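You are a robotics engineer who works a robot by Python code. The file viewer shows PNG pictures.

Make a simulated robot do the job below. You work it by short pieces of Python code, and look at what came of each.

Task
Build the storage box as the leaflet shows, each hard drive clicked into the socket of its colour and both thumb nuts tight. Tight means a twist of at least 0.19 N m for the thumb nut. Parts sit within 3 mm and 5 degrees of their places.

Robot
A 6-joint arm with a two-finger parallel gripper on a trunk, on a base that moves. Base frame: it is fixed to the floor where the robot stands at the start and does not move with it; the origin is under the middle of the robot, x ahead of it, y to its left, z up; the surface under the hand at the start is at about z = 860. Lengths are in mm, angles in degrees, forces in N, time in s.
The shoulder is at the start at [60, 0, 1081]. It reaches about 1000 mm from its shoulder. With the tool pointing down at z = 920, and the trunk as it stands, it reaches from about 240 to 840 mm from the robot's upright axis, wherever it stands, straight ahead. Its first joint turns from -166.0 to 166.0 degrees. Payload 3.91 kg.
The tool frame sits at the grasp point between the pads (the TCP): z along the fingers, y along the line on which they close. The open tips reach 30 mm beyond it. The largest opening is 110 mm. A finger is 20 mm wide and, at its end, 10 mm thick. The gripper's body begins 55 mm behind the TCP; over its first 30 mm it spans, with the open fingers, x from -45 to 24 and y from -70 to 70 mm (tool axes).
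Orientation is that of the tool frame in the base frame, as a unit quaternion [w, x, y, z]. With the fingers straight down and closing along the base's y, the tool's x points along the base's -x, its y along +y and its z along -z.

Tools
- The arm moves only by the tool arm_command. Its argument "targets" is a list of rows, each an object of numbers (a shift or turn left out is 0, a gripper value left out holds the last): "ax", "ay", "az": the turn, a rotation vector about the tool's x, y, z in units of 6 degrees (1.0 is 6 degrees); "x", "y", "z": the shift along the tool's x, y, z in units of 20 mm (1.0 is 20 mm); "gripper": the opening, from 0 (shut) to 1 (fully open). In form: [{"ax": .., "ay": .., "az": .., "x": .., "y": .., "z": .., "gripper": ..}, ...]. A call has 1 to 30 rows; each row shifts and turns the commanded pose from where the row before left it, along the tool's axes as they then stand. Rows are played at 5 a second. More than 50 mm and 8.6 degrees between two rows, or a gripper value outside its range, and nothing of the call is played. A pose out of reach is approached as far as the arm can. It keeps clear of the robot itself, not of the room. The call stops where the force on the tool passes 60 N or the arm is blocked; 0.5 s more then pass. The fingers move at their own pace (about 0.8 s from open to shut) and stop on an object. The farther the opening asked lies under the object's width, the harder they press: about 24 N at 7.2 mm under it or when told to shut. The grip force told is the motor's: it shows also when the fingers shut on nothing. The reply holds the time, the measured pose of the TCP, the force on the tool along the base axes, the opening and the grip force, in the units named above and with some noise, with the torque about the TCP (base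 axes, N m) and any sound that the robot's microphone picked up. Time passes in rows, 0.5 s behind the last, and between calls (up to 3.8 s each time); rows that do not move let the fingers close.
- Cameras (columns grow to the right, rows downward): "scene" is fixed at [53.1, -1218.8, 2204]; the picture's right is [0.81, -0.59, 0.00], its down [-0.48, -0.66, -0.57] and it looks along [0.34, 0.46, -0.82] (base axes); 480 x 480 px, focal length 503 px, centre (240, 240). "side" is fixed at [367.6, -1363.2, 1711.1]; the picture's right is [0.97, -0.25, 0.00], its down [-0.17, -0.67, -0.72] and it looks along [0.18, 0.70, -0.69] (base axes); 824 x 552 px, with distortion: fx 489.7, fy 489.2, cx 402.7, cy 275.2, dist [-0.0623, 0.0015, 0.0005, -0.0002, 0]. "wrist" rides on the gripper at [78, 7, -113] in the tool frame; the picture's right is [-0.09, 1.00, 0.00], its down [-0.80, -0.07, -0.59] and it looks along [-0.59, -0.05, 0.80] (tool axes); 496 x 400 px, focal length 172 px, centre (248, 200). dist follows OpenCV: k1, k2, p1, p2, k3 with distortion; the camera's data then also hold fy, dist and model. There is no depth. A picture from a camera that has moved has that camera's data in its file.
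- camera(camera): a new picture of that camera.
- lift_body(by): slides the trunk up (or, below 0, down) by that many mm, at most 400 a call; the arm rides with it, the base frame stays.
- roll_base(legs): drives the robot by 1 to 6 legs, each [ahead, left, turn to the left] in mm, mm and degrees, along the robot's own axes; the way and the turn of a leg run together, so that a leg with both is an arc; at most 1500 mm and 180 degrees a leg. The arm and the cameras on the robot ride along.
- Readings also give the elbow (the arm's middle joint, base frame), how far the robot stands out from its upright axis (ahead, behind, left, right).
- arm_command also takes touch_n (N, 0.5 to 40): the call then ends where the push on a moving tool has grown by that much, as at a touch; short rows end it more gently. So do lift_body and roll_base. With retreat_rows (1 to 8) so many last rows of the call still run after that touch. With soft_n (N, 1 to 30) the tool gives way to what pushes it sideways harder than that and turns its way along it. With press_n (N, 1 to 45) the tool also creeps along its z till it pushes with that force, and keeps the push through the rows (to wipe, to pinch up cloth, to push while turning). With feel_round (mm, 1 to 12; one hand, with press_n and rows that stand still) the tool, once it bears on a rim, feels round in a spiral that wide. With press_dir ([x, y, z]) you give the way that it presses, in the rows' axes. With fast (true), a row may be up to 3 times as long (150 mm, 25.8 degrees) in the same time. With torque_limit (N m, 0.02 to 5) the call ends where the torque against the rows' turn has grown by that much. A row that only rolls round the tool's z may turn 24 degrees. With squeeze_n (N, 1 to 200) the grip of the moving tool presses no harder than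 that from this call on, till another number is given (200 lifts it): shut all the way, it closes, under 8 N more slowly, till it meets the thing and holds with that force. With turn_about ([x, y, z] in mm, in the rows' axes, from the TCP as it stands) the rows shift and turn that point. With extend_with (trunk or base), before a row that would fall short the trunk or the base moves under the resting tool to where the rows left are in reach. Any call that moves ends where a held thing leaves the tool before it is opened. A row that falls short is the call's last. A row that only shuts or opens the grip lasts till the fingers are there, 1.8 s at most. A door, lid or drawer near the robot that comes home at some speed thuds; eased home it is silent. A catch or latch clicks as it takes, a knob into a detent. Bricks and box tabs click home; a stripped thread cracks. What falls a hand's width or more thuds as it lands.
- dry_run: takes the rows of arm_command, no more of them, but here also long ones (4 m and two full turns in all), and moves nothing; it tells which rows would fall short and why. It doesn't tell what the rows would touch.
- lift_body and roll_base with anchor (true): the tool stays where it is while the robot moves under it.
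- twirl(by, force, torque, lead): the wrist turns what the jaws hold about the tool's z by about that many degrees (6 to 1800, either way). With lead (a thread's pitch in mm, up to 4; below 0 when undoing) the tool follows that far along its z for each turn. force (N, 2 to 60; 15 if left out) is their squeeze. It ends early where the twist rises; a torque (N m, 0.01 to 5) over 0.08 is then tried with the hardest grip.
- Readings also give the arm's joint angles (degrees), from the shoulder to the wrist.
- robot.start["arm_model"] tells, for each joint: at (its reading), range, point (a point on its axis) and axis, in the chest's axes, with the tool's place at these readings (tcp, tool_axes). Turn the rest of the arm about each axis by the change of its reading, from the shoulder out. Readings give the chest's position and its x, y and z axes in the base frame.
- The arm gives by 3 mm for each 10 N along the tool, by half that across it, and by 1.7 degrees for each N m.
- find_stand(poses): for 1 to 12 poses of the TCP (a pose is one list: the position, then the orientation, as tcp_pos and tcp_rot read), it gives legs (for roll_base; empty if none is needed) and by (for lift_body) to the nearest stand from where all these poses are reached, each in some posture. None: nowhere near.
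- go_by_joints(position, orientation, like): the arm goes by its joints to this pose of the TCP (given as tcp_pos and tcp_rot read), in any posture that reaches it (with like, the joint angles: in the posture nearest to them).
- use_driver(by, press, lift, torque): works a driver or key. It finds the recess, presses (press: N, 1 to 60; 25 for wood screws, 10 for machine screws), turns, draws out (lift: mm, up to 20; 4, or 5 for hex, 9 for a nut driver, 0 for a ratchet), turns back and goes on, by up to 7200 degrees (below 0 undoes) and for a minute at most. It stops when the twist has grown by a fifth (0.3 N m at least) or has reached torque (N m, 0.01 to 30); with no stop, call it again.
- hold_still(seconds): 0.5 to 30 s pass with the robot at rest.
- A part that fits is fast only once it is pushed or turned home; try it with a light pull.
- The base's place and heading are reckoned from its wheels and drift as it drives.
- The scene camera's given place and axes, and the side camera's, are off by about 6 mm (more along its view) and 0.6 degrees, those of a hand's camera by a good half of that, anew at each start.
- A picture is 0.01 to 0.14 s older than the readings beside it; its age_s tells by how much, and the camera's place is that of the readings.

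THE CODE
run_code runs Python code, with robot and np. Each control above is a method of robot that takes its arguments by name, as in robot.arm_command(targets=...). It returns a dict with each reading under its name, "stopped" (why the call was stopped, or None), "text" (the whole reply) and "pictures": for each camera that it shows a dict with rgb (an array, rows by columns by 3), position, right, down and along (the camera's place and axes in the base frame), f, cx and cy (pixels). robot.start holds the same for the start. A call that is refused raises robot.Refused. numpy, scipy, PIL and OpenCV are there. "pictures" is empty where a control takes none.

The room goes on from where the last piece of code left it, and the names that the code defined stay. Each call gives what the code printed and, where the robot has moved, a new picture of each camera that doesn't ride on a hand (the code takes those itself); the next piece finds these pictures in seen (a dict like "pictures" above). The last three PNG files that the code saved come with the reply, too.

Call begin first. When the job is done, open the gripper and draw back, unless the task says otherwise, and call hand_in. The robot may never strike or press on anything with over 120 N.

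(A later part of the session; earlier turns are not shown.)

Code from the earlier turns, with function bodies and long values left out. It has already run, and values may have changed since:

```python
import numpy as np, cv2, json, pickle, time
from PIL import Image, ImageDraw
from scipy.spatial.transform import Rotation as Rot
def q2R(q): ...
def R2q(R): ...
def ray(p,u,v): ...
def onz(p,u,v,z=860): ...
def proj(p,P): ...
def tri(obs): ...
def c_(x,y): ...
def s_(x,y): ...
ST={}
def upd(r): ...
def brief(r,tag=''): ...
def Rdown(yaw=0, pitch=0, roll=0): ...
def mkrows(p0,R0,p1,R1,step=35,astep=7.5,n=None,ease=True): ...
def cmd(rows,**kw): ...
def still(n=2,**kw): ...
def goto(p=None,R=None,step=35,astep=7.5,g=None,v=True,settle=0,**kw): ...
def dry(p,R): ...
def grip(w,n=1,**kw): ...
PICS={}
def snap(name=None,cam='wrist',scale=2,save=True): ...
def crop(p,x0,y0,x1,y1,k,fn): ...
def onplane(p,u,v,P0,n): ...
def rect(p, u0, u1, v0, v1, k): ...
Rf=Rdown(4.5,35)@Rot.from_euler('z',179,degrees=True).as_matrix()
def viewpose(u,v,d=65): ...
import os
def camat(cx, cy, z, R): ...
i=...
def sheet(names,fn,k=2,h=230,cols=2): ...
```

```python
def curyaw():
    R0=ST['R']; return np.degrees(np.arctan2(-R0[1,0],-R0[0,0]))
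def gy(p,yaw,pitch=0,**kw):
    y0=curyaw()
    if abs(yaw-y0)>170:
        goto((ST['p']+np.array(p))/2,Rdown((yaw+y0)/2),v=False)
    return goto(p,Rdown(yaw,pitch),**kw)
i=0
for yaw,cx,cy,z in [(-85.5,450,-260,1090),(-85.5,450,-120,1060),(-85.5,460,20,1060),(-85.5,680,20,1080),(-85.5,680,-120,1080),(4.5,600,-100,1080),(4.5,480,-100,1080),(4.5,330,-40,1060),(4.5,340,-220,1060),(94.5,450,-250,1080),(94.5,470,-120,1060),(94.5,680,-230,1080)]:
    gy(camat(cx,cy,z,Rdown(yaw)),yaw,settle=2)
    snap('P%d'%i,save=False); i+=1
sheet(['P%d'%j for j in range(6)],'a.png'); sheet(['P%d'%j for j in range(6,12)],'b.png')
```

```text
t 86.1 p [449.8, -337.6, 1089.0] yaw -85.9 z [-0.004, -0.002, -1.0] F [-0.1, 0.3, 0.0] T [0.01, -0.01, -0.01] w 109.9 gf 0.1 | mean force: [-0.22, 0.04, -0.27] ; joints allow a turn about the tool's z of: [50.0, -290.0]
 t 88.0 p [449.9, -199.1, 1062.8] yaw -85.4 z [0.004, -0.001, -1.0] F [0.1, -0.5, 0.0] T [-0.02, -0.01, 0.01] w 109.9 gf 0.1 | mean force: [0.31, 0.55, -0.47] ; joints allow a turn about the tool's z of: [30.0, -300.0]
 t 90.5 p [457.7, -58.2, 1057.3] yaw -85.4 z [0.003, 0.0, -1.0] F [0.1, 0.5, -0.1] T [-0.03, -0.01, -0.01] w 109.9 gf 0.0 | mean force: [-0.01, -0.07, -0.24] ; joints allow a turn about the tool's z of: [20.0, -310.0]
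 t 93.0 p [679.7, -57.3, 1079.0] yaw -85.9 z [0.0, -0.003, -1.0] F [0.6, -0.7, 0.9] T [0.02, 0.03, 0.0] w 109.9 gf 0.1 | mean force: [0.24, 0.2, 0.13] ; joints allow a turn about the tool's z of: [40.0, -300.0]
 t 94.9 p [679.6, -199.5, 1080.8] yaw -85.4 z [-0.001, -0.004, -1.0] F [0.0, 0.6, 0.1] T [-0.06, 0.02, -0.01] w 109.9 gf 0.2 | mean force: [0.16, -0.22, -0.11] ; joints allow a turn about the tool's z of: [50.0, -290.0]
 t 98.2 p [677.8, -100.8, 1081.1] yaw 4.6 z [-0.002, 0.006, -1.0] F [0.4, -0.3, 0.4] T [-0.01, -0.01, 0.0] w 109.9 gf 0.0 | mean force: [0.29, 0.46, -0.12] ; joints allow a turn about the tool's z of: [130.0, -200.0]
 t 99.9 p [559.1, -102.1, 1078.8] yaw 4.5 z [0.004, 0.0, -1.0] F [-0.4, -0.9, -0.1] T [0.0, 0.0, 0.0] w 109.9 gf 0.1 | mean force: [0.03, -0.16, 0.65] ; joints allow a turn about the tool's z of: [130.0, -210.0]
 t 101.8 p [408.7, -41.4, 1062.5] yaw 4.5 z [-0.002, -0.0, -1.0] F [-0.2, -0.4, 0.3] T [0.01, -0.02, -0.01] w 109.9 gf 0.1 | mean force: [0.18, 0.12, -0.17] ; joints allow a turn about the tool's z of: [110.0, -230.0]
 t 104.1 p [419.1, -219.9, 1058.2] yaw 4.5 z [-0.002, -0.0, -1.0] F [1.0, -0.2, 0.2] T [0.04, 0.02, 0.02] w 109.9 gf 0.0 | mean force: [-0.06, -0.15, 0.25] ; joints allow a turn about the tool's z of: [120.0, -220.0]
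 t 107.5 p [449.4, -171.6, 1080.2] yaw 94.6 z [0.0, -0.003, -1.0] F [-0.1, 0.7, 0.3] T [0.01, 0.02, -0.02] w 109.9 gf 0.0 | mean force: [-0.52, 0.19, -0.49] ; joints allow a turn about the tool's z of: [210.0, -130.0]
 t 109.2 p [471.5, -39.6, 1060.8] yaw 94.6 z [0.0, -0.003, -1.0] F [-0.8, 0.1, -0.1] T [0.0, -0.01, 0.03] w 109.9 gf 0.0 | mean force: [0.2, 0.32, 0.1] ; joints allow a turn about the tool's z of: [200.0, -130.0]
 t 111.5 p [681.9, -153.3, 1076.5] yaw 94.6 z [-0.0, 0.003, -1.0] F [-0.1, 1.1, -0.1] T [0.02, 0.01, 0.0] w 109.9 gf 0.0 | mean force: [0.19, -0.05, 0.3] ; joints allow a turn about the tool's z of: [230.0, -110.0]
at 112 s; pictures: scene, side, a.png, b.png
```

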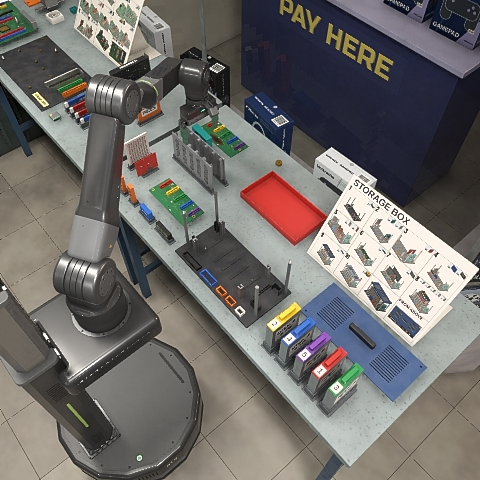

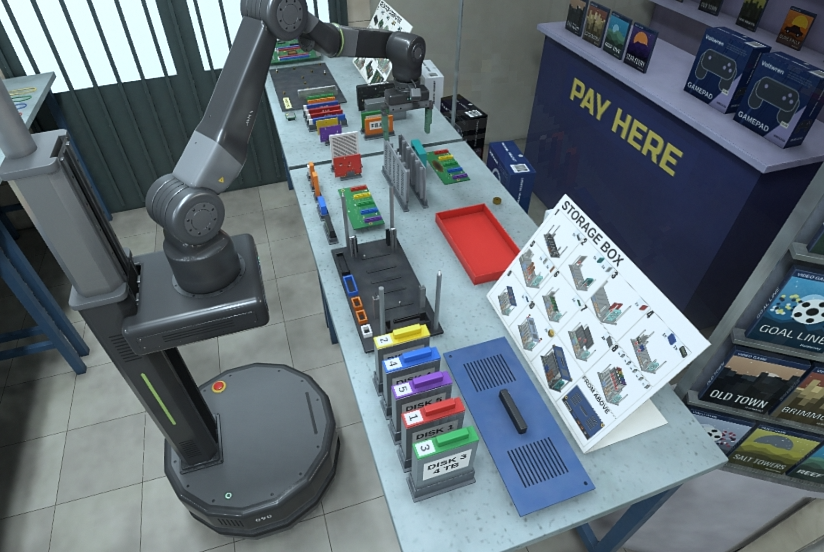

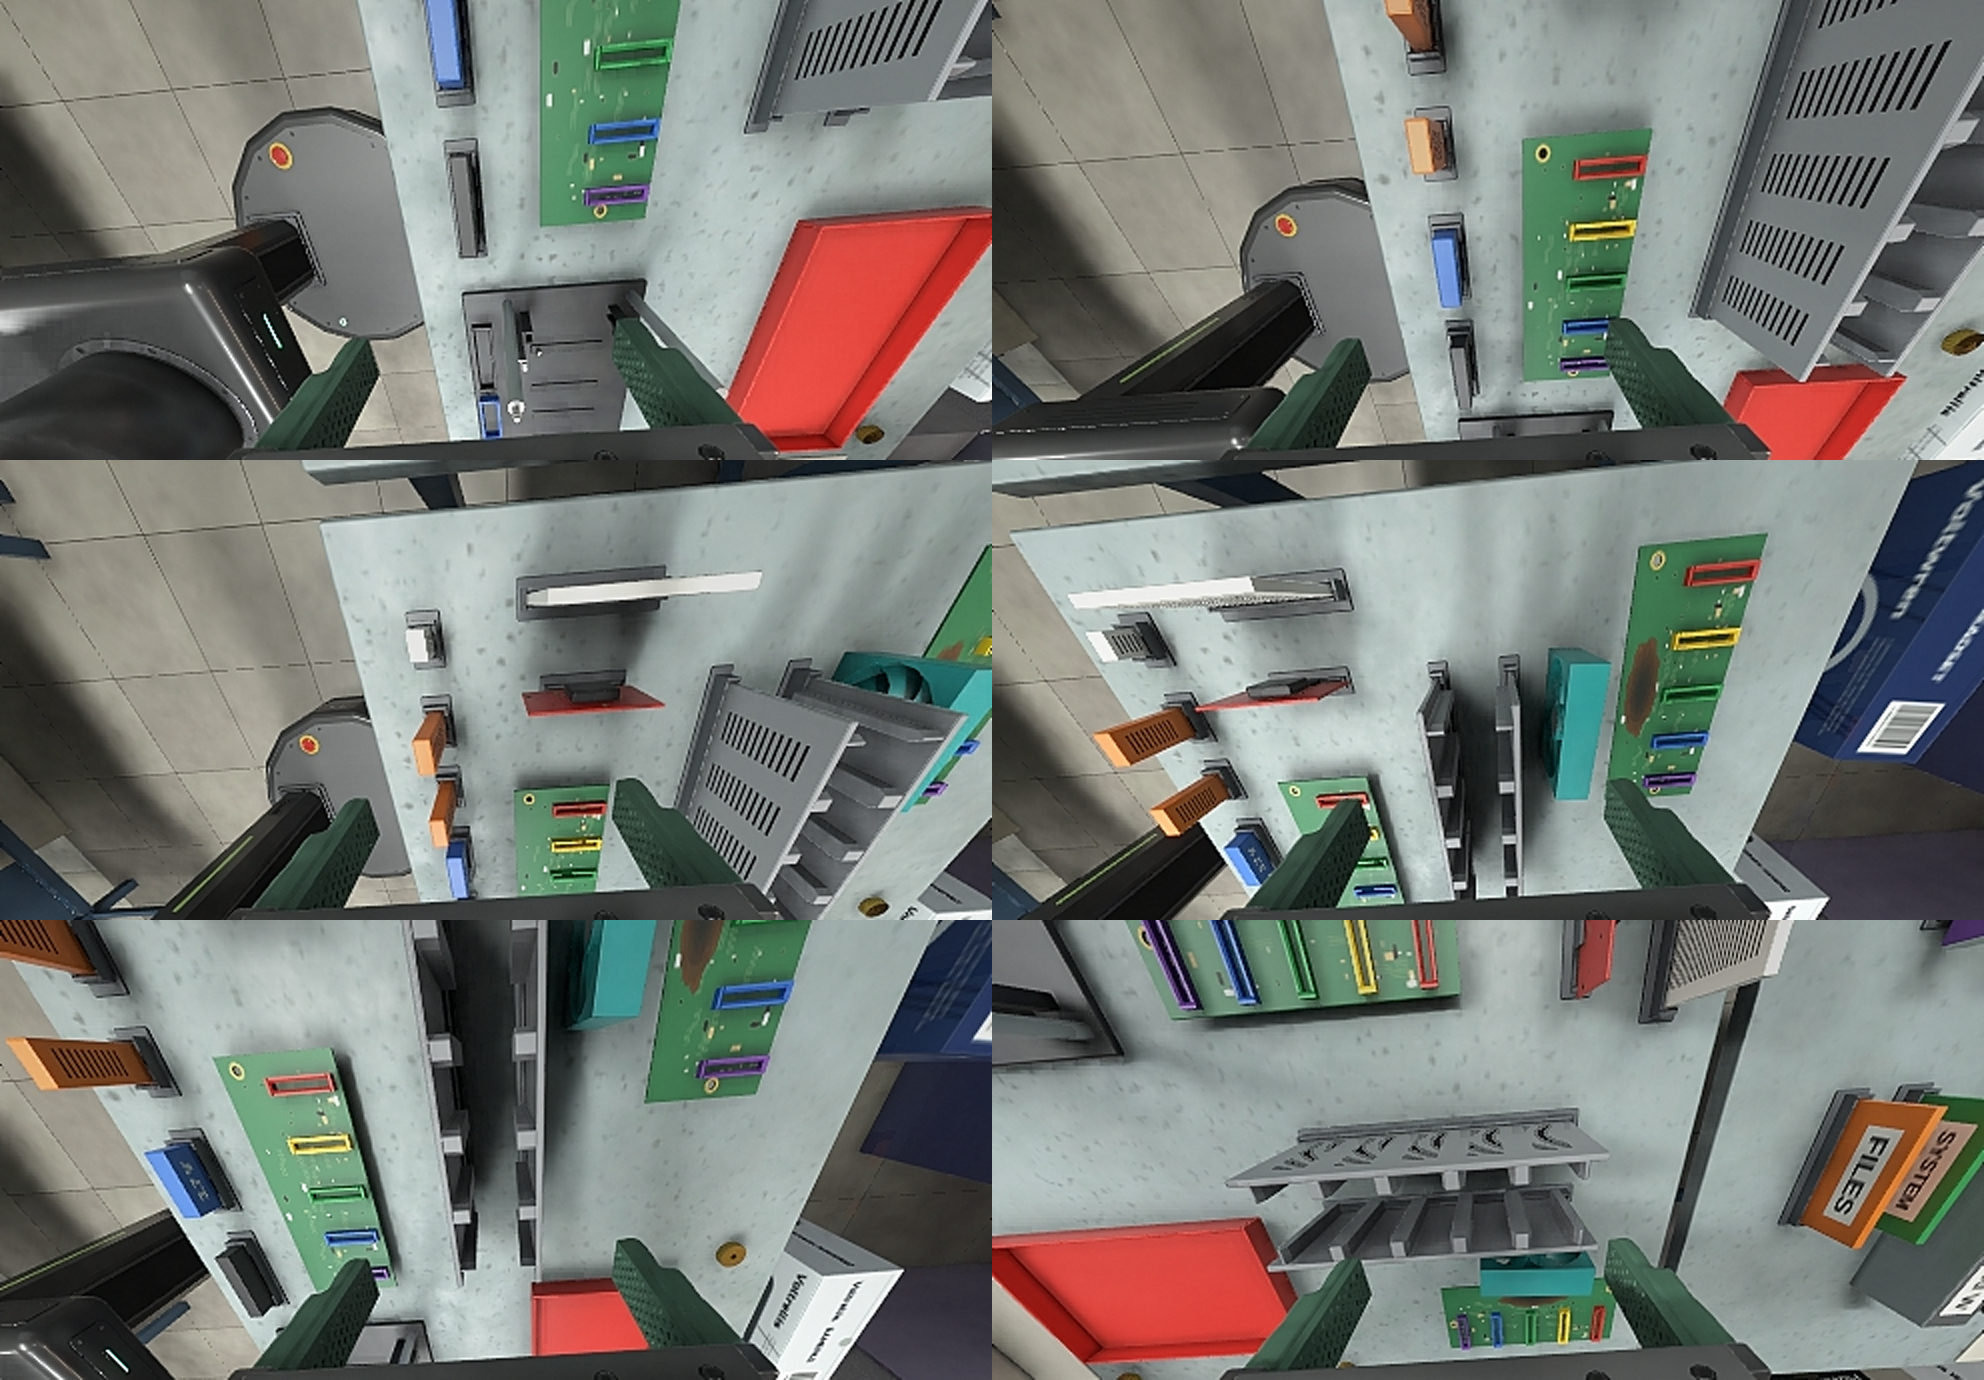

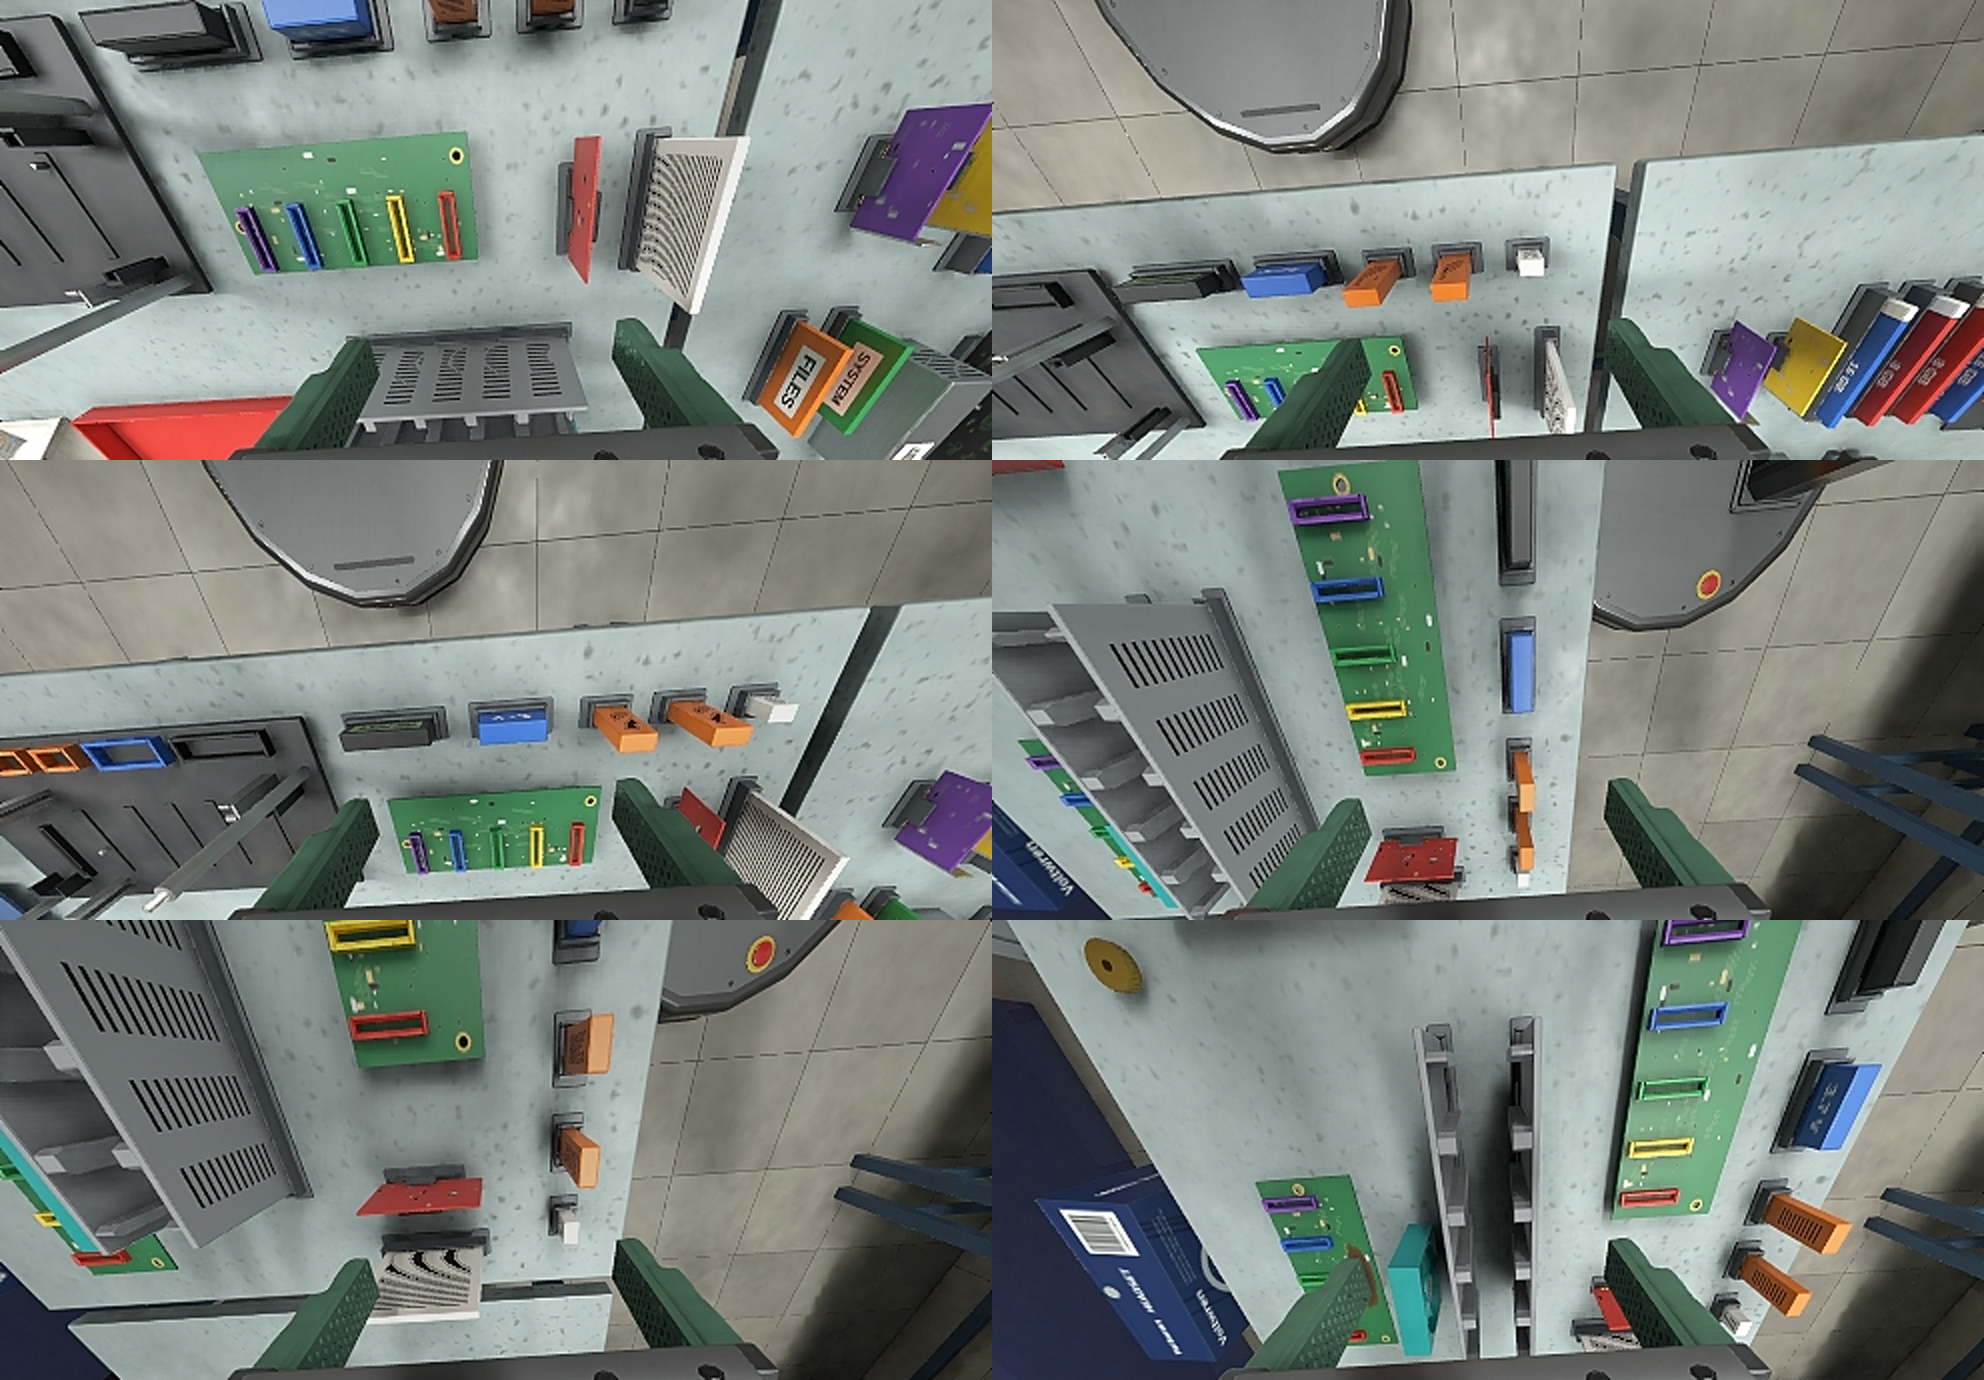

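```python
h3 = r'''
from scipy.optimize import least_squares
from scipy.sparse import lil_matrix
F0=172.3
def Cmat(p):
    C=np.array([p['right'],p['down'],p['along']]).T
    u,s,vt=np.linalg.svd(C); return u@vt
def setpose(p,c,C):
    q=dict(p); q['position']=np.array(c); q['right']=C[:,0].copy(); q['down']=C[:,1].copy(); q['along']=C[:,2].copy(); return q
GM=np.full((400,496),255,np.uint8)
cv2.fillPoly(GM,[np.array([[0,400],[0,240],[100,222],[120,218],[148,183],[172,164],[192,166],[193,195],[180,217],[322,210],[302,185],[303,157],[322,155],[350,172],[374,205],[400,220],[496,230],[496,400]])],0)
GM[:2]=0;GM[:,:2]=0;GM[:,-2:]=0
def sample(p,P,img=None,interp=cv2.INTER_CUBIC):
    uv=proj(p,P).astype(np.float32)
    bad=((P-p['position'])@p['along'])<10
    uv[bad]=-10
    return cv2.remap(p['rgb'] if img is None else img,uv[...,0]-0.5,uv[...,1]-0.5,interp)
def grid(x0,x1,y0,y1,z,k):
    X,Y=np.meshgrid(x0+np.arange(int((x1-x0)*k))/k,y0+np.arange(int((y1-y0)*k))/k,indexing='ij')
    return np.stack([X,Y,np.full_like(X,z)],-1)
'''
open('h3.py','w').write(h3); exec(h3)
X0,X1,Y0,Y1=320,960,-900,60; K=1.0; ZP=862
G=grid(X0,X1,Y0,Y1,ZP,K)
names=['B%d'%j for j in range(12)]+['P%d'%j for j in range(12)]
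OR={}
for nme in names:
    p=PICS[nme]
    g=cv2.cvtColor(p['rgb'],cv2.COLOR_RGB2GRAY).astype(np.float32)
    o=sample(p,G,g); m=sample(p,G,GM,cv2.INTER_NEAREST)
    dist=np.linalg.norm(G-p['position'],axis=-1); m[dist>470]=0
    m=cv2.erode(m,np.ones((25,25),np.uint8))
    o=cv2.GaussianBlur(o,(0,0),1.2)-cv2.GaussianBlur(o,(0,0),5)
    OR[nme]=(o,m)
def subpix(res):
    _,mx,_,(x,y)=cv2.minMaxLoc(res)
    if x in (0,res.shape[1]-1) or y in (0,res.shape[0]-1): return None
    a=res[y-1:y+2,x-1:x+2].astype(float)
    gx=(a[1,2]-a[1,0])/2; gyy=(a[2,1]-a[0,1])/2
    H=np.array([[a[1,2]+a[1,0]-2*a[1,1],(a[2,2]+a[0,0]-a[0,2]-a[2,0])/4],[0,a[2,1]+a[0,1]-2*a[1,1]]]); H[1,0]=H[0,1]
    ev=np.linalg.eigvalsh(-H)
    if ev[0]<0.025: return None
    d=-np.linalg.solve(H,[gx,gyy])
    if np.abs(d).max()>1: return None
    return x+d[0],y+d[1],mx
tracks=[]; used=np.zeros(G.shape[:2],np.uint8)
hw=11; sw=9
for a in names:
    o,m=OR[a]; p=PICS[a]
    hsv=cv2.cvtColor(sample(p,G),cv2.COLOR_RGB2HSV)
    tbl=((hsv[...,2]>120)&(hsv[...,1]<45)&(hsv[...,0]>60)&(hsv[...,0]<110)).astype(np.uint8)*255
    tbl=cv2.erode(cv2.morphologyEx(tbl,cv2.MORPH_CLOSE,np.ones((3,3),np.uint8)),np.ones((21,21),np.uint8))
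    near=np.linalg.norm(G-p['position'],axis=-1)<400
    mm=(m>0)&(tbl>0)&(used==0)&near
    cs=cv2.goodFeaturesToTrack(o,150,0.05,12,mask=mm.astype(np.uint8),blockSize=9)
    if cs is None: continue
    for cx,cy in cs[:,0].astype(int):
        if cx<21 or cy<21 or cx>=o.shape[1]-21 or cy>=o.shape[0]-21: continue
        T=o[cy-hw:cy+hw+1,cx-hw:cx+hw+1]
        tr=[(a,*proj(p,G[cy,cx]))]
        for b in names:
            if b==a or not OR[b][1][cy,cx]: continue
            res=cv2.matchTemplate(OR[b][0][cy-hw-sw:cy+hw+sw+1,cx-hw-sw:cx+hw+sw+1],T,cv2.TM_CCOEFF_NORMED)
            s=subpix(res)
            if s and s[2]>0.78:
                P=G[cy,cx]+np.array([s[1]-sw,s[0]-sw,0])/K
                tr.append((b,*proj(PICS[b],P)))
        if len(tr)>=3:
            tracks.append(tr); cv2.circle(used,(int(cx),int(cy)),10,255,-1)
print(len(tracks),sum(map(len,tracks)))
from collections import Counter
print(Counter(t[0] for tr in tracks for t in tr))
E=[];Z=[]
for tr in tracks:
    X,e=tri([(PICS[a],u,v) for a,u,v in tr]); E+=e; Z.append(X[2])
print(np.percentile(E,[50,90]),np.percentile(Z,[10,50,90]))
```

```text
290 1379
Counter({'P6': 90, 'B2': 88, 'P0': 81, 'B0': 75, 'P5': 73, 'P1': 65, 'P10': 64, 'P7': 63, 'B3': 59, 'P8': 58, 'B9': 58, 'B4': 57, 'P4': 57, 'P2': 56, 'B1': 55, 'P11': 55, 'B10': 52, 'P9': 52, 'B7': 50, 'B8': 42, 'B11': 38, 'B5': 36, 'P3': 29, 'B6': 26})
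[1.95 3.86] [848.36 855.45 861.07]
at 112 s; pictures: none, as the robot has not moved
```

```python
# nominal mount
cm=np.mean([p['R'].T@(p['position']-p['tcp']) for p in PICS.values()],0)
Cm=Rot.from_matrix([p['R'].T@Cmat(p) for p in PICS.values()]).mean().as_matrix()
print(cm,Cm)
idx={n:i for i,n in enumerate(names)}
oi=np.array([idx[a] for tr in tracks for a,u,v in tr]); oj=np.array([j for j,tr in enumerate(tracks) for _ in tr]); ouv=np.array([[u,v] for tr in tracks for a,u,v in tr])
XI=np.array([onz(PICS[tr[0][0]],tr[0][1],tr[0][2],858) for tr in tracks])
def toolpose_from_cam(p):
    R=Cmat(p)@Cm.T; return p['position']-R@cm,R
def BA(mode,fitf=False,sp=0.7,sa=0.15):
    Tp=[];TR=[]
    for n_ in names:
        p=PICS[n_]; a,Ra=toolpose_from_cam(p); b,Rb=p['tcp'],p['R']
        w={'cam':0,'tcp':1,'avg':0.5}[mode]
        Tp.append(a*(1-w)+b*w); TR.append(Ra@Rot.from_rotvec(w*Rot.from_matrix(Ra.T@Rb).as_rotvec()).as_matrix())
    Tp=np.array(Tp);TR=np.array(TR);N=len(names);M=len(tracks)
    def unpack(x):
        return x[:3],x[3:6],x[6:10],x[10:13],x[13:13+6*N].reshape(N,6),x[13+6*N:].reshape(M,2)
    def fun(x):
        dc,da,intr,pl,dv,xy=unpack(x)
        X=np.c_[xy,pl[0]+pl[1]*(xy[:,0]-550)/1000+pl[2]*(xy[:,1]+400)/1000]
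        R=Rot.from_rotvec(np.radians(dv[:,3:])).as_matrix()@TR
        c=Tp+dv[:,:3]+R@(cm+dc); C=R@Cm@Rot.from_rotvec(np.radians(da)).as_matrix()
        d=np.einsum('nji,nj->ni',C[oi],X[oj]-c[oi])
        xn=d[:,:2]/d[:,2:]; r2=(xn**2).sum(1,keepdims=True)
        uv=xn*(1+intr[3]*r2/100)*(F0+intr[0])+[248+intr[1],200+intr[2]]
        e=((uv-ouv)/0.25).ravel(); e=np.sign(e)*np.sqrt(2*(np.sqrt(1+e*e)-1)+1e-12)
        return np.r_[e,(dv[:,:3]/sp).ravel(),(dv[:,3:]/sa).ravel(),dc/4,da/0.5,intr/(3 if fitf else 1e-3)]
    x0=np.r_[np.zeros(10),858,0,0,np.zeros(6*N),XI[:,:2].ravel()]
    nr=len(fun(x0)); S=lil_matrix((nr,len(x0)),dtype=int); S[:2*len(oi),:13]=1
    for k in range(len(oi)):
        S[2*k:2*k+2,13+6*oi[k]:19+6*oi[k]]=1; S[2*k:2*k+2,13+6*N+2*oj[k]:15+6*N+2*oj[k]]=1
    S[2*len(oi):,:13+6*N]=1
    # Gauss-Newton with dense solve
    from scipy.optimize._numdiff import approx_derivative,group_columns
    S=S.tocsr(); gr=group_columns(S); x=x0.copy()
    for it in range(25):
        f=fun(x); J=approx_derivative(fun,x,method='2-point',abs_step=1e-5,sparsity=(S,gr))
        H=(J.T@J).toarray(); dx=-np.linalg.solve(H+1e-6*np.eye(len(x)),J.T@f)
        t=1
        while (fun(x+t*dx)**2).sum()>(f**2).sum() and t>0.01: t/=2
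        x=x+t*dx
    f=fun(x); dc,da,intr,pl,dv,xy=unpack(x); sd=np.sqrt(np.diag(np.linalg.inv(H)))
    print(mode,'cost %.0f'%(f**2).sum(),'med',np.median(np.abs(f[:2*len(oi)]))*.25,'dc',dc,'da',da,'intr',intr,'plane',pl,'dv rms',np.sqrt((dv**2).mean(0)),'sd',sd[:13])
    return x,Tp,TR,unpack
t0=time.time()
for mode in ('cam','tcp','avg'): res=BA(mode)
res2=BA('avg',True); print(time.time()-t0)
```

```text
[  78.57    6.85 -112.18] [[-0.09 -0.8  -0.59]
 [ 1.   -0.07 -0.05]
 [-0.   -0.59  0.8 ]]
cam cost 789 med 0.04674600144359835 dc [-2.82  0.2  -0.03] da [-0.14  0.54 -0.24] intr [ 0.  0. -0. -0.] plane [859.22  -0.71  -0.65] dv rms [0.4  0.39 0.56 0.06 0.04 0.05] sd [0.24 0.23 3.98 0.04 0.04 0.05 0.   0.   0.   0.   3.99 0.86 0.85]
tcp cost 789 med 0.04667082922168875 dc [-2.59  0.28 -0.05] da [-0.11  0.54 -0.22] intr [ 0.  0. -0. -0.] plane [858.97  -0.44   0.63] dv rms [0.41 0.35 0.37 0.07 0.08 0.05] sd [0.24 0.23 3.98 0.04 0.04 0.05 0.   0.   0.   0.   3.99 0.86 0.85]
avg cost 771 med 0.04631680342014071 dc [-2.71  0.24 -0.16] da [-0.12  0.54 -0.23] intr [ 0.  0. -0. -0.] plane [859.22  -0.57  -0.01] dv rms [0.32 0.26 0.38 0.05 0.05 0.03] sd [0.24 0.23 3.98 0.04 0.04 0.05 0.   0.   0.   0.   3.99 0.86 0.85]
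avg cost 769 med 0.04696289377463509 dc [-1.79  0.4  -0.17] da [-0.24  0.54 -0.24] intr [0.67 0.06 0.35 0.01] plane [858.08  -0.47  -0.08] dv rms [0.34 0.27 0.36 0.05 0.05 0.03] sd [1.35 0.27 3.98 0.23 0.04 0.05 0.92 0.06 0.68 0.04 4.37 0.88 0.86]
16.449976205825806
at 112 s; pictures: none, as the robot has not moved
```

```python
x,Tp,TR,unpack=res
dc,da,intr,pl,dv,xy=unpack(x)
cmT=cm+dc; CmT=Cm@Rot.from_rotvec(np.radians(da)).as_matrix()
def fixpose(p):
    a,Ra=toolpose_from_cam(p); b,Rb=p['tcp'],p['R']
    t=(a+b)/2; R=Ra@Rot.from_rotvec(0.5*Rot.from_matrix(Ra.T@Rb).as_rotvec()).as_matrix()
    return withtool(p,t,R)
def withtool(p,t,R):
    q=setpose(p,t+R@cmT,R@CmT); q['t']=t; q['Rt']=R; q['f']=F0; return q
V={}
for n_,p in PICS.items():
    if n_ in idx:
        i=idx[n_]; V[n_]=withtool(p,Tp[i]+dv[i,:3],Rot.from_rotvec(np.radians(dv[i,3:])).as_matrix()@TR[i])
    else: V[n_]=fixpose(p)
def mosaic(ns,P,maxd=480):
    st=[]
    for n_ in ns:
        p=V[n_]; o=sample(p,P).astype(np.float32); m=sample(p,P,GM,cv2.INTER_NEAREST)
        m[np.linalg.norm(P-p['position'],axis=-1)>maxd]=0
        o[m==0]=np.nan; st.append(o)
    import warnings
    with warnings.catch_warnings():
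        warnings.simplefilter('ignore'); return np.nan_to_num(np.nanmedian(st,0)).astype(np.uint8)
Bn=['B%d'%j for j in range(12)]; Pn=['P%d'%j for j in range(12)]
for z,fn in ((865,'a.png'),(875,'b.png')):
    Image.fromarray(mosaic(Bn,grid(390,650,-770,-350,z,3))).save(fn)
```

```text
at 112 s; pictures: a.png, b.png
```

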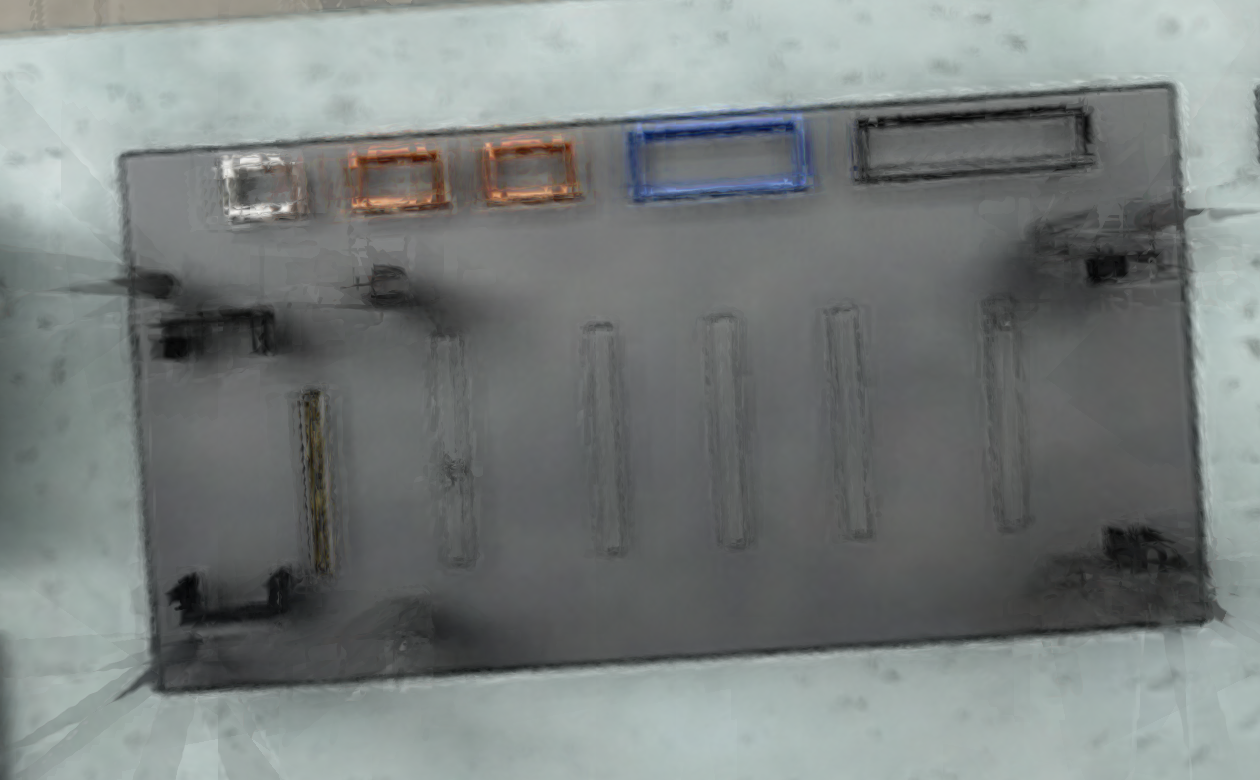

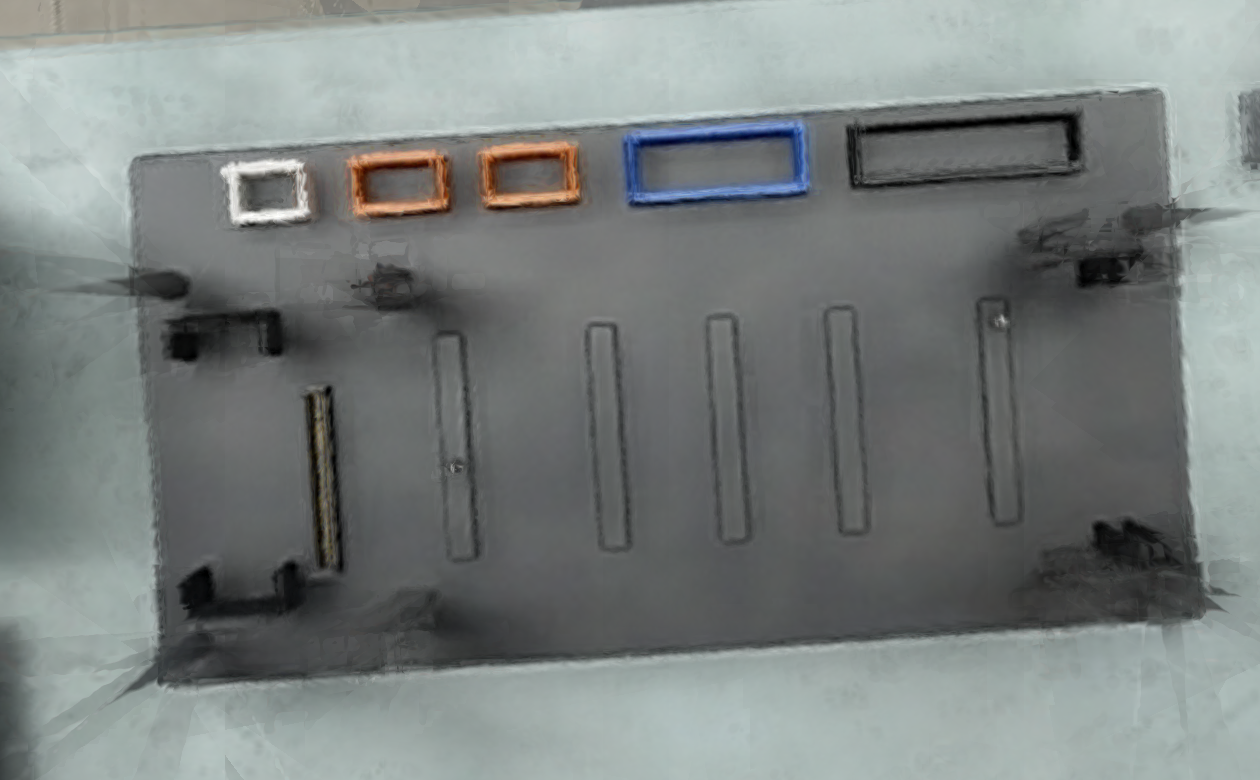

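```python
h4 = r'''
import warnings
def W2B(P):
    P=np.asarray(P,float); return P@RW.T+OW
def B2W(P):
    P=np.asarray(P,float); return (P-OW)@RW
def wgrid(a0,a1,b0,b1,z,k): return W2B(grid(a0,a1,b0,b1,z,k))
def stack(ns,P,maxd=480,mask=True):
    st=[]
    for n_ in ns:
        p=V[n_]; o=sample(p,P).astype(np.float32); m=sample(p,P,p.get('mask',GM) if mask else np.full((400,496),255,np.uint8),cv2.INTER_NEAREST)
        m[np.linalg.norm(P-p['position'],axis=-1)>maxd]=0
        o[m==0]=np.nan; st.append(o)
    return np.array(st)
def med(st):
    with warnings.catch_warnings():
        warnings.simplefilter('ignore'); return np.nan_to_num(np.nanmedian(st,0)).astype(np.uint8)
def ticks(im,a0,b0,k,step=10,label='',gam=1.0,flip=False,lines=False):
    im=(255*(np.clip(im,0,255)/255.)**gam).astype(np.uint8); im=np.ascontiguousarray(im); H,Wd=im.shape[:2]
    out=np.full((H+16,Wd+34,3),255,np.uint8); out[16:,34:]=im
    sg=-1 if flip else 1
    for a in np.arange(np.ceil(a0/step)*step,a0+H/k,step):
        y=int(round((a-a0)*k))+16; cv2.line(out,(30,y),(38,y),(255,0,0),1); cv2.putText(out,'%d'%(sg*a),(0,y+4),0,0.35,(0,0,0),1)
        for b in np.arange(np.ceil(b0/step)*step,b0+Wd/k,step):
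            x=int(round((b-b0)*k))+34
            if y<H+16 and x<Wd+34: out[y,max(x-1,0):x+2]=(255,0,255); out[max(y-1,0):y+2,x]=(255,0,255)
    for b in np.arange(np.ceil(b0/step)*step,b0+Wd/k,step):
        x=int(round((b-b0)*k))+34; cv2.line(out,(x,12),(x,20),(255,0,0),1); cv2.putText(out,'%d'%b,(x-12,10),0,0.35,(0,0,0),1)
    if label: cv2.putText(out,label,(40,H+10),0,0.5,(255,255,0),1)
    return out
def top(ns,a0,a1,b0,b1,z,k=6,step=10,gam=0.8,mask=True,maxd=480):
    if isinstance(ns,str): ns=[ns]
    return ticks(med(stack(ns,wgrid(a0,a1,b0,b1,z,k),maxd,mask)),a0,b0,k,step,('%s '%ns[0] if len(ns)==1 else '')+'z=%.1f'%z,gam)
def elev(ns,axis,c,u0,u1,z0,z1,k=6,step=10,gam=0.8,mask=True):
    # vertical plane a=c (axis 'a') or b=c
    if isinstance(ns,str): ns=[ns]
    g=grid(-z1,-z0,u0,u1,c,k); Z=-g[...,0]; U=g[...,1]; Cc=g[...,2]
    P=W2B(np.stack([Cc,U,Z],-1) if axis=='a' else np.stack([U,Cc,Z],-1))
    return ticks(med(stack(ns,P,700,mask)),-z1,u0,k,step,('%s '%ns[0] if len(ns)==1 else '')+'%s=%.1f'%(axis,c),gam,flip=True)
def tile(ims,fn,cols=3):
    H=max(i.shape[0] for i in ims); Wd=max(i.shape[1] for i in ims)
    rows=int(np.ceil(len(ims)/cols)); out=np.full((rows*H,cols*Wd,3),255,np.uint8)
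    for j,i in enumerate(ims): out[j//cols*H:j//cols*H+i.shape[0],j%cols*Wd:j%cols*Wd+i.shape[1]]=i
    Image.fromarray(out).save(fn)
def sweep(ns,a0,a1,b0,b1,zs,k=1.5):
    out=[]
    for z in zs:
        st=stack(ns,wgrid(a0,a1,b0,b1,z,k)).mean(-1)
        st=st[~np.isnan(st).any((1,2))]
        st=st-st.mean((1,2),keepdims=True); st/=np.sqrt((st**2).sum((1,2),keepdims=True))+1e-6
        N=len(st)
        out.append(((st.sum(0)**2).sum()-N)/(N*(N-1)) if N>1 else -1)
    out=np.array(out); return float(zs[out.argmax()]),round(float(out.max()),2)
def RWy(yaw=0,pitch=0,roll=0): return Rdown(yaw+TH,pitch,roll)
'''
open('h4.py','w').write(h4); exec(h4)
TH=3.81; RW=Rot.from_euler('z',TH,degrees=True).as_matrix(); OW=np.array([519.3,-548.25,0])
def tw(*obs):
    X,e=tri([(V[n_],u/2,v/2) for n_,u,v in obs]); return B2W(X),e
print('FR post',tw(('B0',111,231),('B1',1370-992,230),('B5',1588-992,1132-920),('B6',772,218),('B7',1187-992,98),('B8',430,805-460)))
print('BL post',tw(('B0',743,398),('B2',552,873-460),('B7',1745-992,290),('B10',700,1065-920),('B11',1235-992,937-920)))
print('FL stud',tw(('B2',563,668-460),('B3',1570-992,832-460),('B7',1860-992,32),('B10',400,1090-920),('B11',1230-992,1238-920)))
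print('BR stud',tw(('B5',1320-992,1158-920),('B7',1278-992,324),('B11',1872-992,1250-920),('B0',233,438)))
print('ch FR',tw(('B0',349,204),('B1',1513-992,203),('B4',542,1028-920),('B7',1383-992,117),('B8',443,634-460)))
print('ch BR',tw(('B4',375,1041-920),('B7',1411-992,263),('B8',602,622-460),('B6',505,118)))
print('ch FL',tw(('B0',662,179),('B2',486,658-460),('B7',1671-992,91),('B10',455,1135-920),('B3',1537-992,718-460)))
print('ch BL',tw(('B7',1642-992,243),('B10',604,1124-920),('B11',1388-992,1026-920),('B3',1406-992,728-460)))
print('pin R',tw(('B0',408,268),('B1',1529-992,268),('B4',460,1069-920),('B6',521,194),('B8',525,598-460)))
print('pin L',tw(('B0',613,208),('B2',470,684-460),('B3',1504-992,686-460),('B9',1465-992,482-460),('B7',1622-992,135)))
zs=np.arange(860,900,1.0)
print('blue',sweep(Bn,-90,-55,-20,55,zs),'orange',sweep(Bn,-90,-55,-105,-20,zs),'ribs',sweep(Bn,-20,60,-30,70,zs),'slot',sweep(Bn,-10,60,-125,-108,zs))
tile([top(Bn,-100,100,-185,185,875,4)],'a.png',1)
```

```text
FR post (array([ -45.18, -163.02, 1035.75]), [0.65, 0.32, 0.52, 0.68, 1.19, 0.23])
BL post (array([  75.33,  161.99, 1036.43]), [1.21, 0.26, 0.79, 2.33, 2.03])
FL stud (array([ -45.37,  161.85, 1045.75]), [0.61, 2.58, 1.55, 0.7, 1.74])
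BR stud (array([  74.82, -162.83, 1046.71]), [0.71, 0.41, 1.54, 0.44])
ch FR (array([-38.24, -88.46, 932.24]), [0.93, 0.74, 1.35, 0.32, 1.06])
ch BR (array([ 68.99, -88.47, 931.32]), [0.59, 0.09, 0.55, 0.15])
ch FL (array([-38.41, 127.58, 930.76]), [0.66, 0.38, 0.69, 0.53, 0.89])
ch BL (array([ 67.68, 128.42, 928.22]), [0.65, 1.39, 1.8, 1.25])
pin R (array([ 21.35, -71.37, 880.86]), [0.2, 0.5, 0.24, 0.1, 0.53])
pin L (array([-15.12, 110.73, 883.34]), [0.26, 0.07, 0.14, 0.17, 0.06])
blue (883.0, 0.65) orange (883.0, 0.71) ribs (873.0, 0.62) slot (899.0, 0.41)
at 112 s; pictures: a.png
```

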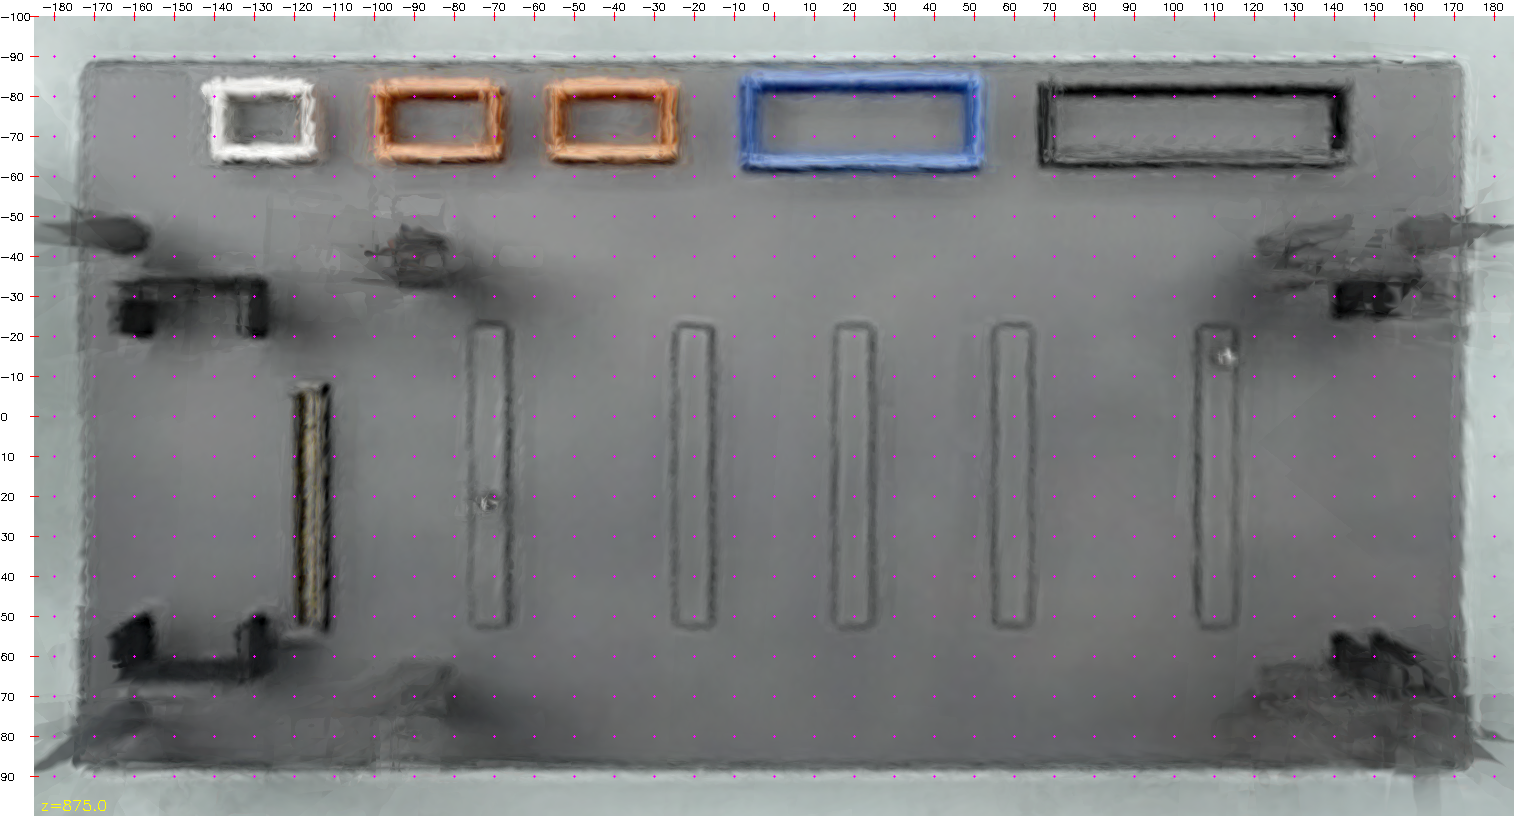

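```python
h5 = r'''
MX0,MX1,MY0,MY1=300,1020,-1200,80
MG=grid(MX0,MX1,MY0,MY1,0,1.0); MG[...,2]=859.22-0.57*(MG[...,0]-550)/1000
def hp(o,m):
    m=m.astype(np.float32)
    a=cv2.GaussianBlur(o*m,(0,0),1.0)/(cv2.GaussianBlur(m,(0,0),1.0)+1e-3); b=cv2.GaussianBlur(o*m,(0,0),5)/(cv2.GaussianBlur(m,(0,0),5)+1e-3)
    return (a-b)/(b+20)*200*m
def tableview(p):
    rgb=p['rgb']; s=cv2.GaussianBlur(rgb,(0,0),0.7).astype(np.float32)
    r,g,b=s[...,0],s[...,1],s[...,2]
    t=((g>85)&(g/(r+1)>1.025)&(g/(r+1)<1.17)&(b/(g+1)>0.94)&(b/(g+1)<1.045)).astype(np.uint8)*255
    t=cv2.morphologyEx(t,cv2.MORPH_CLOSE,np.ones((3,3),np.uint8)); t=cv2.morphologyEx(t,cv2.MORPH_OPEN,np.ones((5,5),np.uint8)); t=cv2.erode(t,np.ones((5,5),np.uint8))&p.get('mask',GM)
    o=sample(p,MG,cv2.cvtColor(rgb,cv2.COLOR_RGB2GRAY).astype(np.float32)); m=sample(p,MG,t,cv2.INTER_NEAREST)>0
    d=MG-p['position']; r=np.linalg.norm(d,axis=-1); dep=np.maximum(d@p['along'],1)
    res=np.sqrt(F0**2*np.abs(d[...,2])/dep**3)   # px per mm
    m&=(res>0.3)
    return hp(o,m),m,np.minimum(res,1.0)
def addmap(p):
    o,m,res=tableview(p); w=m*res**3
    MAP['s']+=o*w; MAP['w']+=w
def localize(p,sw=4,v=True,sp=0.6,sa=0.12,it=2):
    ref=(MAP['s']/(MAP['w']+1e-6)).astype(np.float32); okr=MAP['w']>0.03
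    t0_,R0=p['t'].copy(),p['Rt'].copy(); q=p; hw=10
    for k in range(it):
        o,m,res=tableview(q); o=o.astype(np.float32)
        good=cv2.erode((m&okr).astype(np.uint8),np.ones((17,17),np.uint8))
        good[:hw+sw+1]=0;good[-hw-sw-1:]=0;good[:,:hw+sw+1]=0;good[:,-hw-sw-1:]=0
        cs=cv2.goodFeaturesToTrack(np.clip(ref,-12,12),160,0.03,9,mask=good,blockSize=9)
        XX=[];UV=[];Wt=[]
        for cx,cy in ([] if cs is None else cs[:,0].astype(int)):
            rs=cv2.matchTemplate(o[cy-hw-sw:cy+hw+sw+1,cx-hw-sw:cx+hw+sw+1],ref[cy-hw:cy+hw+1,cx-hw:cx+hw+1],cv2.TM_CCOEFF_NORMED)
            s=subpix(rs)
            if s and s[2]>0.7:
                XX.append(MG[cy,cx]); UV.append(proj(q,MG[cy,cx]+[s[1]-sw,s[0]-sw,0]))
        if len(XX)<6:
            if v: print('localize: only',len(XX))
            q=dict(p); q['nloc']=len(XX); return q
        XX=np.array(XX);UV=np.array(UV)
        def mk(x): return withtool(p,t0_+x[:3],Rot.from_rotvec(np.radians(x[3:])).as_matrix()@R0)
        def fun(x):
            e=((proj(mk(x),XX)-UV)/0.25).ravel(); e=np.sign(e)*np.sqrt(np.log1p(e*e)+1e-12)
            return np.r_[e,x[:3]/sp,x[3:]/sa]
        x=least_squares(lambda x:np.r_[((proj(mk(x),XX)-UV)/0.25).ravel(),x[:3]/sp,x[3:]/sa],np.zeros(6),loss='soft_l1').x
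        x=least_squares(fun,x).x; q=mk(x); sw=min(sw,3)
    e=np.linalg.norm(proj(q,XX)-UV,axis=1); q['nloc']=len(XX)
    if v: print('loc n=%d med=%.2f d='%(len(XX),np.median(e)),x,'tool W',B2W(q['t']),'ang',toolang(q['Rt']))
    return q
def toolang(R):
    # yaw in W, and tilt of tool z toward a, b (deg)
    Rw=RW.T@R; return np.array([np.degrees(np.arctan2(-Rw[1,0],-Rw[0,0])),np.degrees(np.arcsin(Rw[0,2])),np.degrees(np.arcsin(Rw[1,2]))])
def look(name,add=False,save=False,v=True,mask=None,**kw):
    p=snap(name,save=save); 
    if mask is not None: p['mask']=mask
    q=localize(fixpose(p),v=v,**kw); V[name]=q
    if add and q['nloc']>=6: addmap(q)
    return q
def gw(P,yaw,pitch=0,**kw):
    return gy(W2B(P),yaw+TH,pitch,**kw)
def camw(a,b,z,yaw):
    return B2W(camat(*W2B([a,b,0])[:2],z,RWy(yaw)))
'''
open('h5.py','w').write(h5); exec(h5)
MAP={'s':np.zeros(MG.shape[:2]),'w':np.zeros(MG.shape[:2])}
for n_ in names: addmap(V[n_])
ref=MAP['s']/(MAP['w']+1e-6)
Image.fromarray(np.clip(128+ref*6,0,255).astype(np.uint8)).save('a.png')
t0=time.time()
for n_ in ('B0','B4','P3'):
    q=localize(fixpose(PICS[n_])); print(q['t']-V[n_]['t'])
print(time.time()-t0)
```

```text
loc n=100 med=0.07 d= [ 0.34  0.39 -0.17  0.07 -0.05  0.03] tool W [  11.45    8.93 1098.02] ang [ 0.49 -0.19 -0.2 ]
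[ 0.31 -0.08  0.08]
loc n=97 med=0.07 d= [-0.13 -0.16  0.54 -0.02  0.02  0.01] tool W [   0.9     4.86 1101.23] ang [90.69  0.01 -0.34]
[ 0.15 -0.04  0.23]
loc n=102 med=0.11 d= [-0.16 -0.58  0.43 -0.11  0.03 -0.01] tool W [ 192.41  479.26 1078.75] ang [-89.62  -0.12  -0.26]
[ 0.09 -0.15  0.01]
4.067019462585449
at 112 s; pictures: a.png
```

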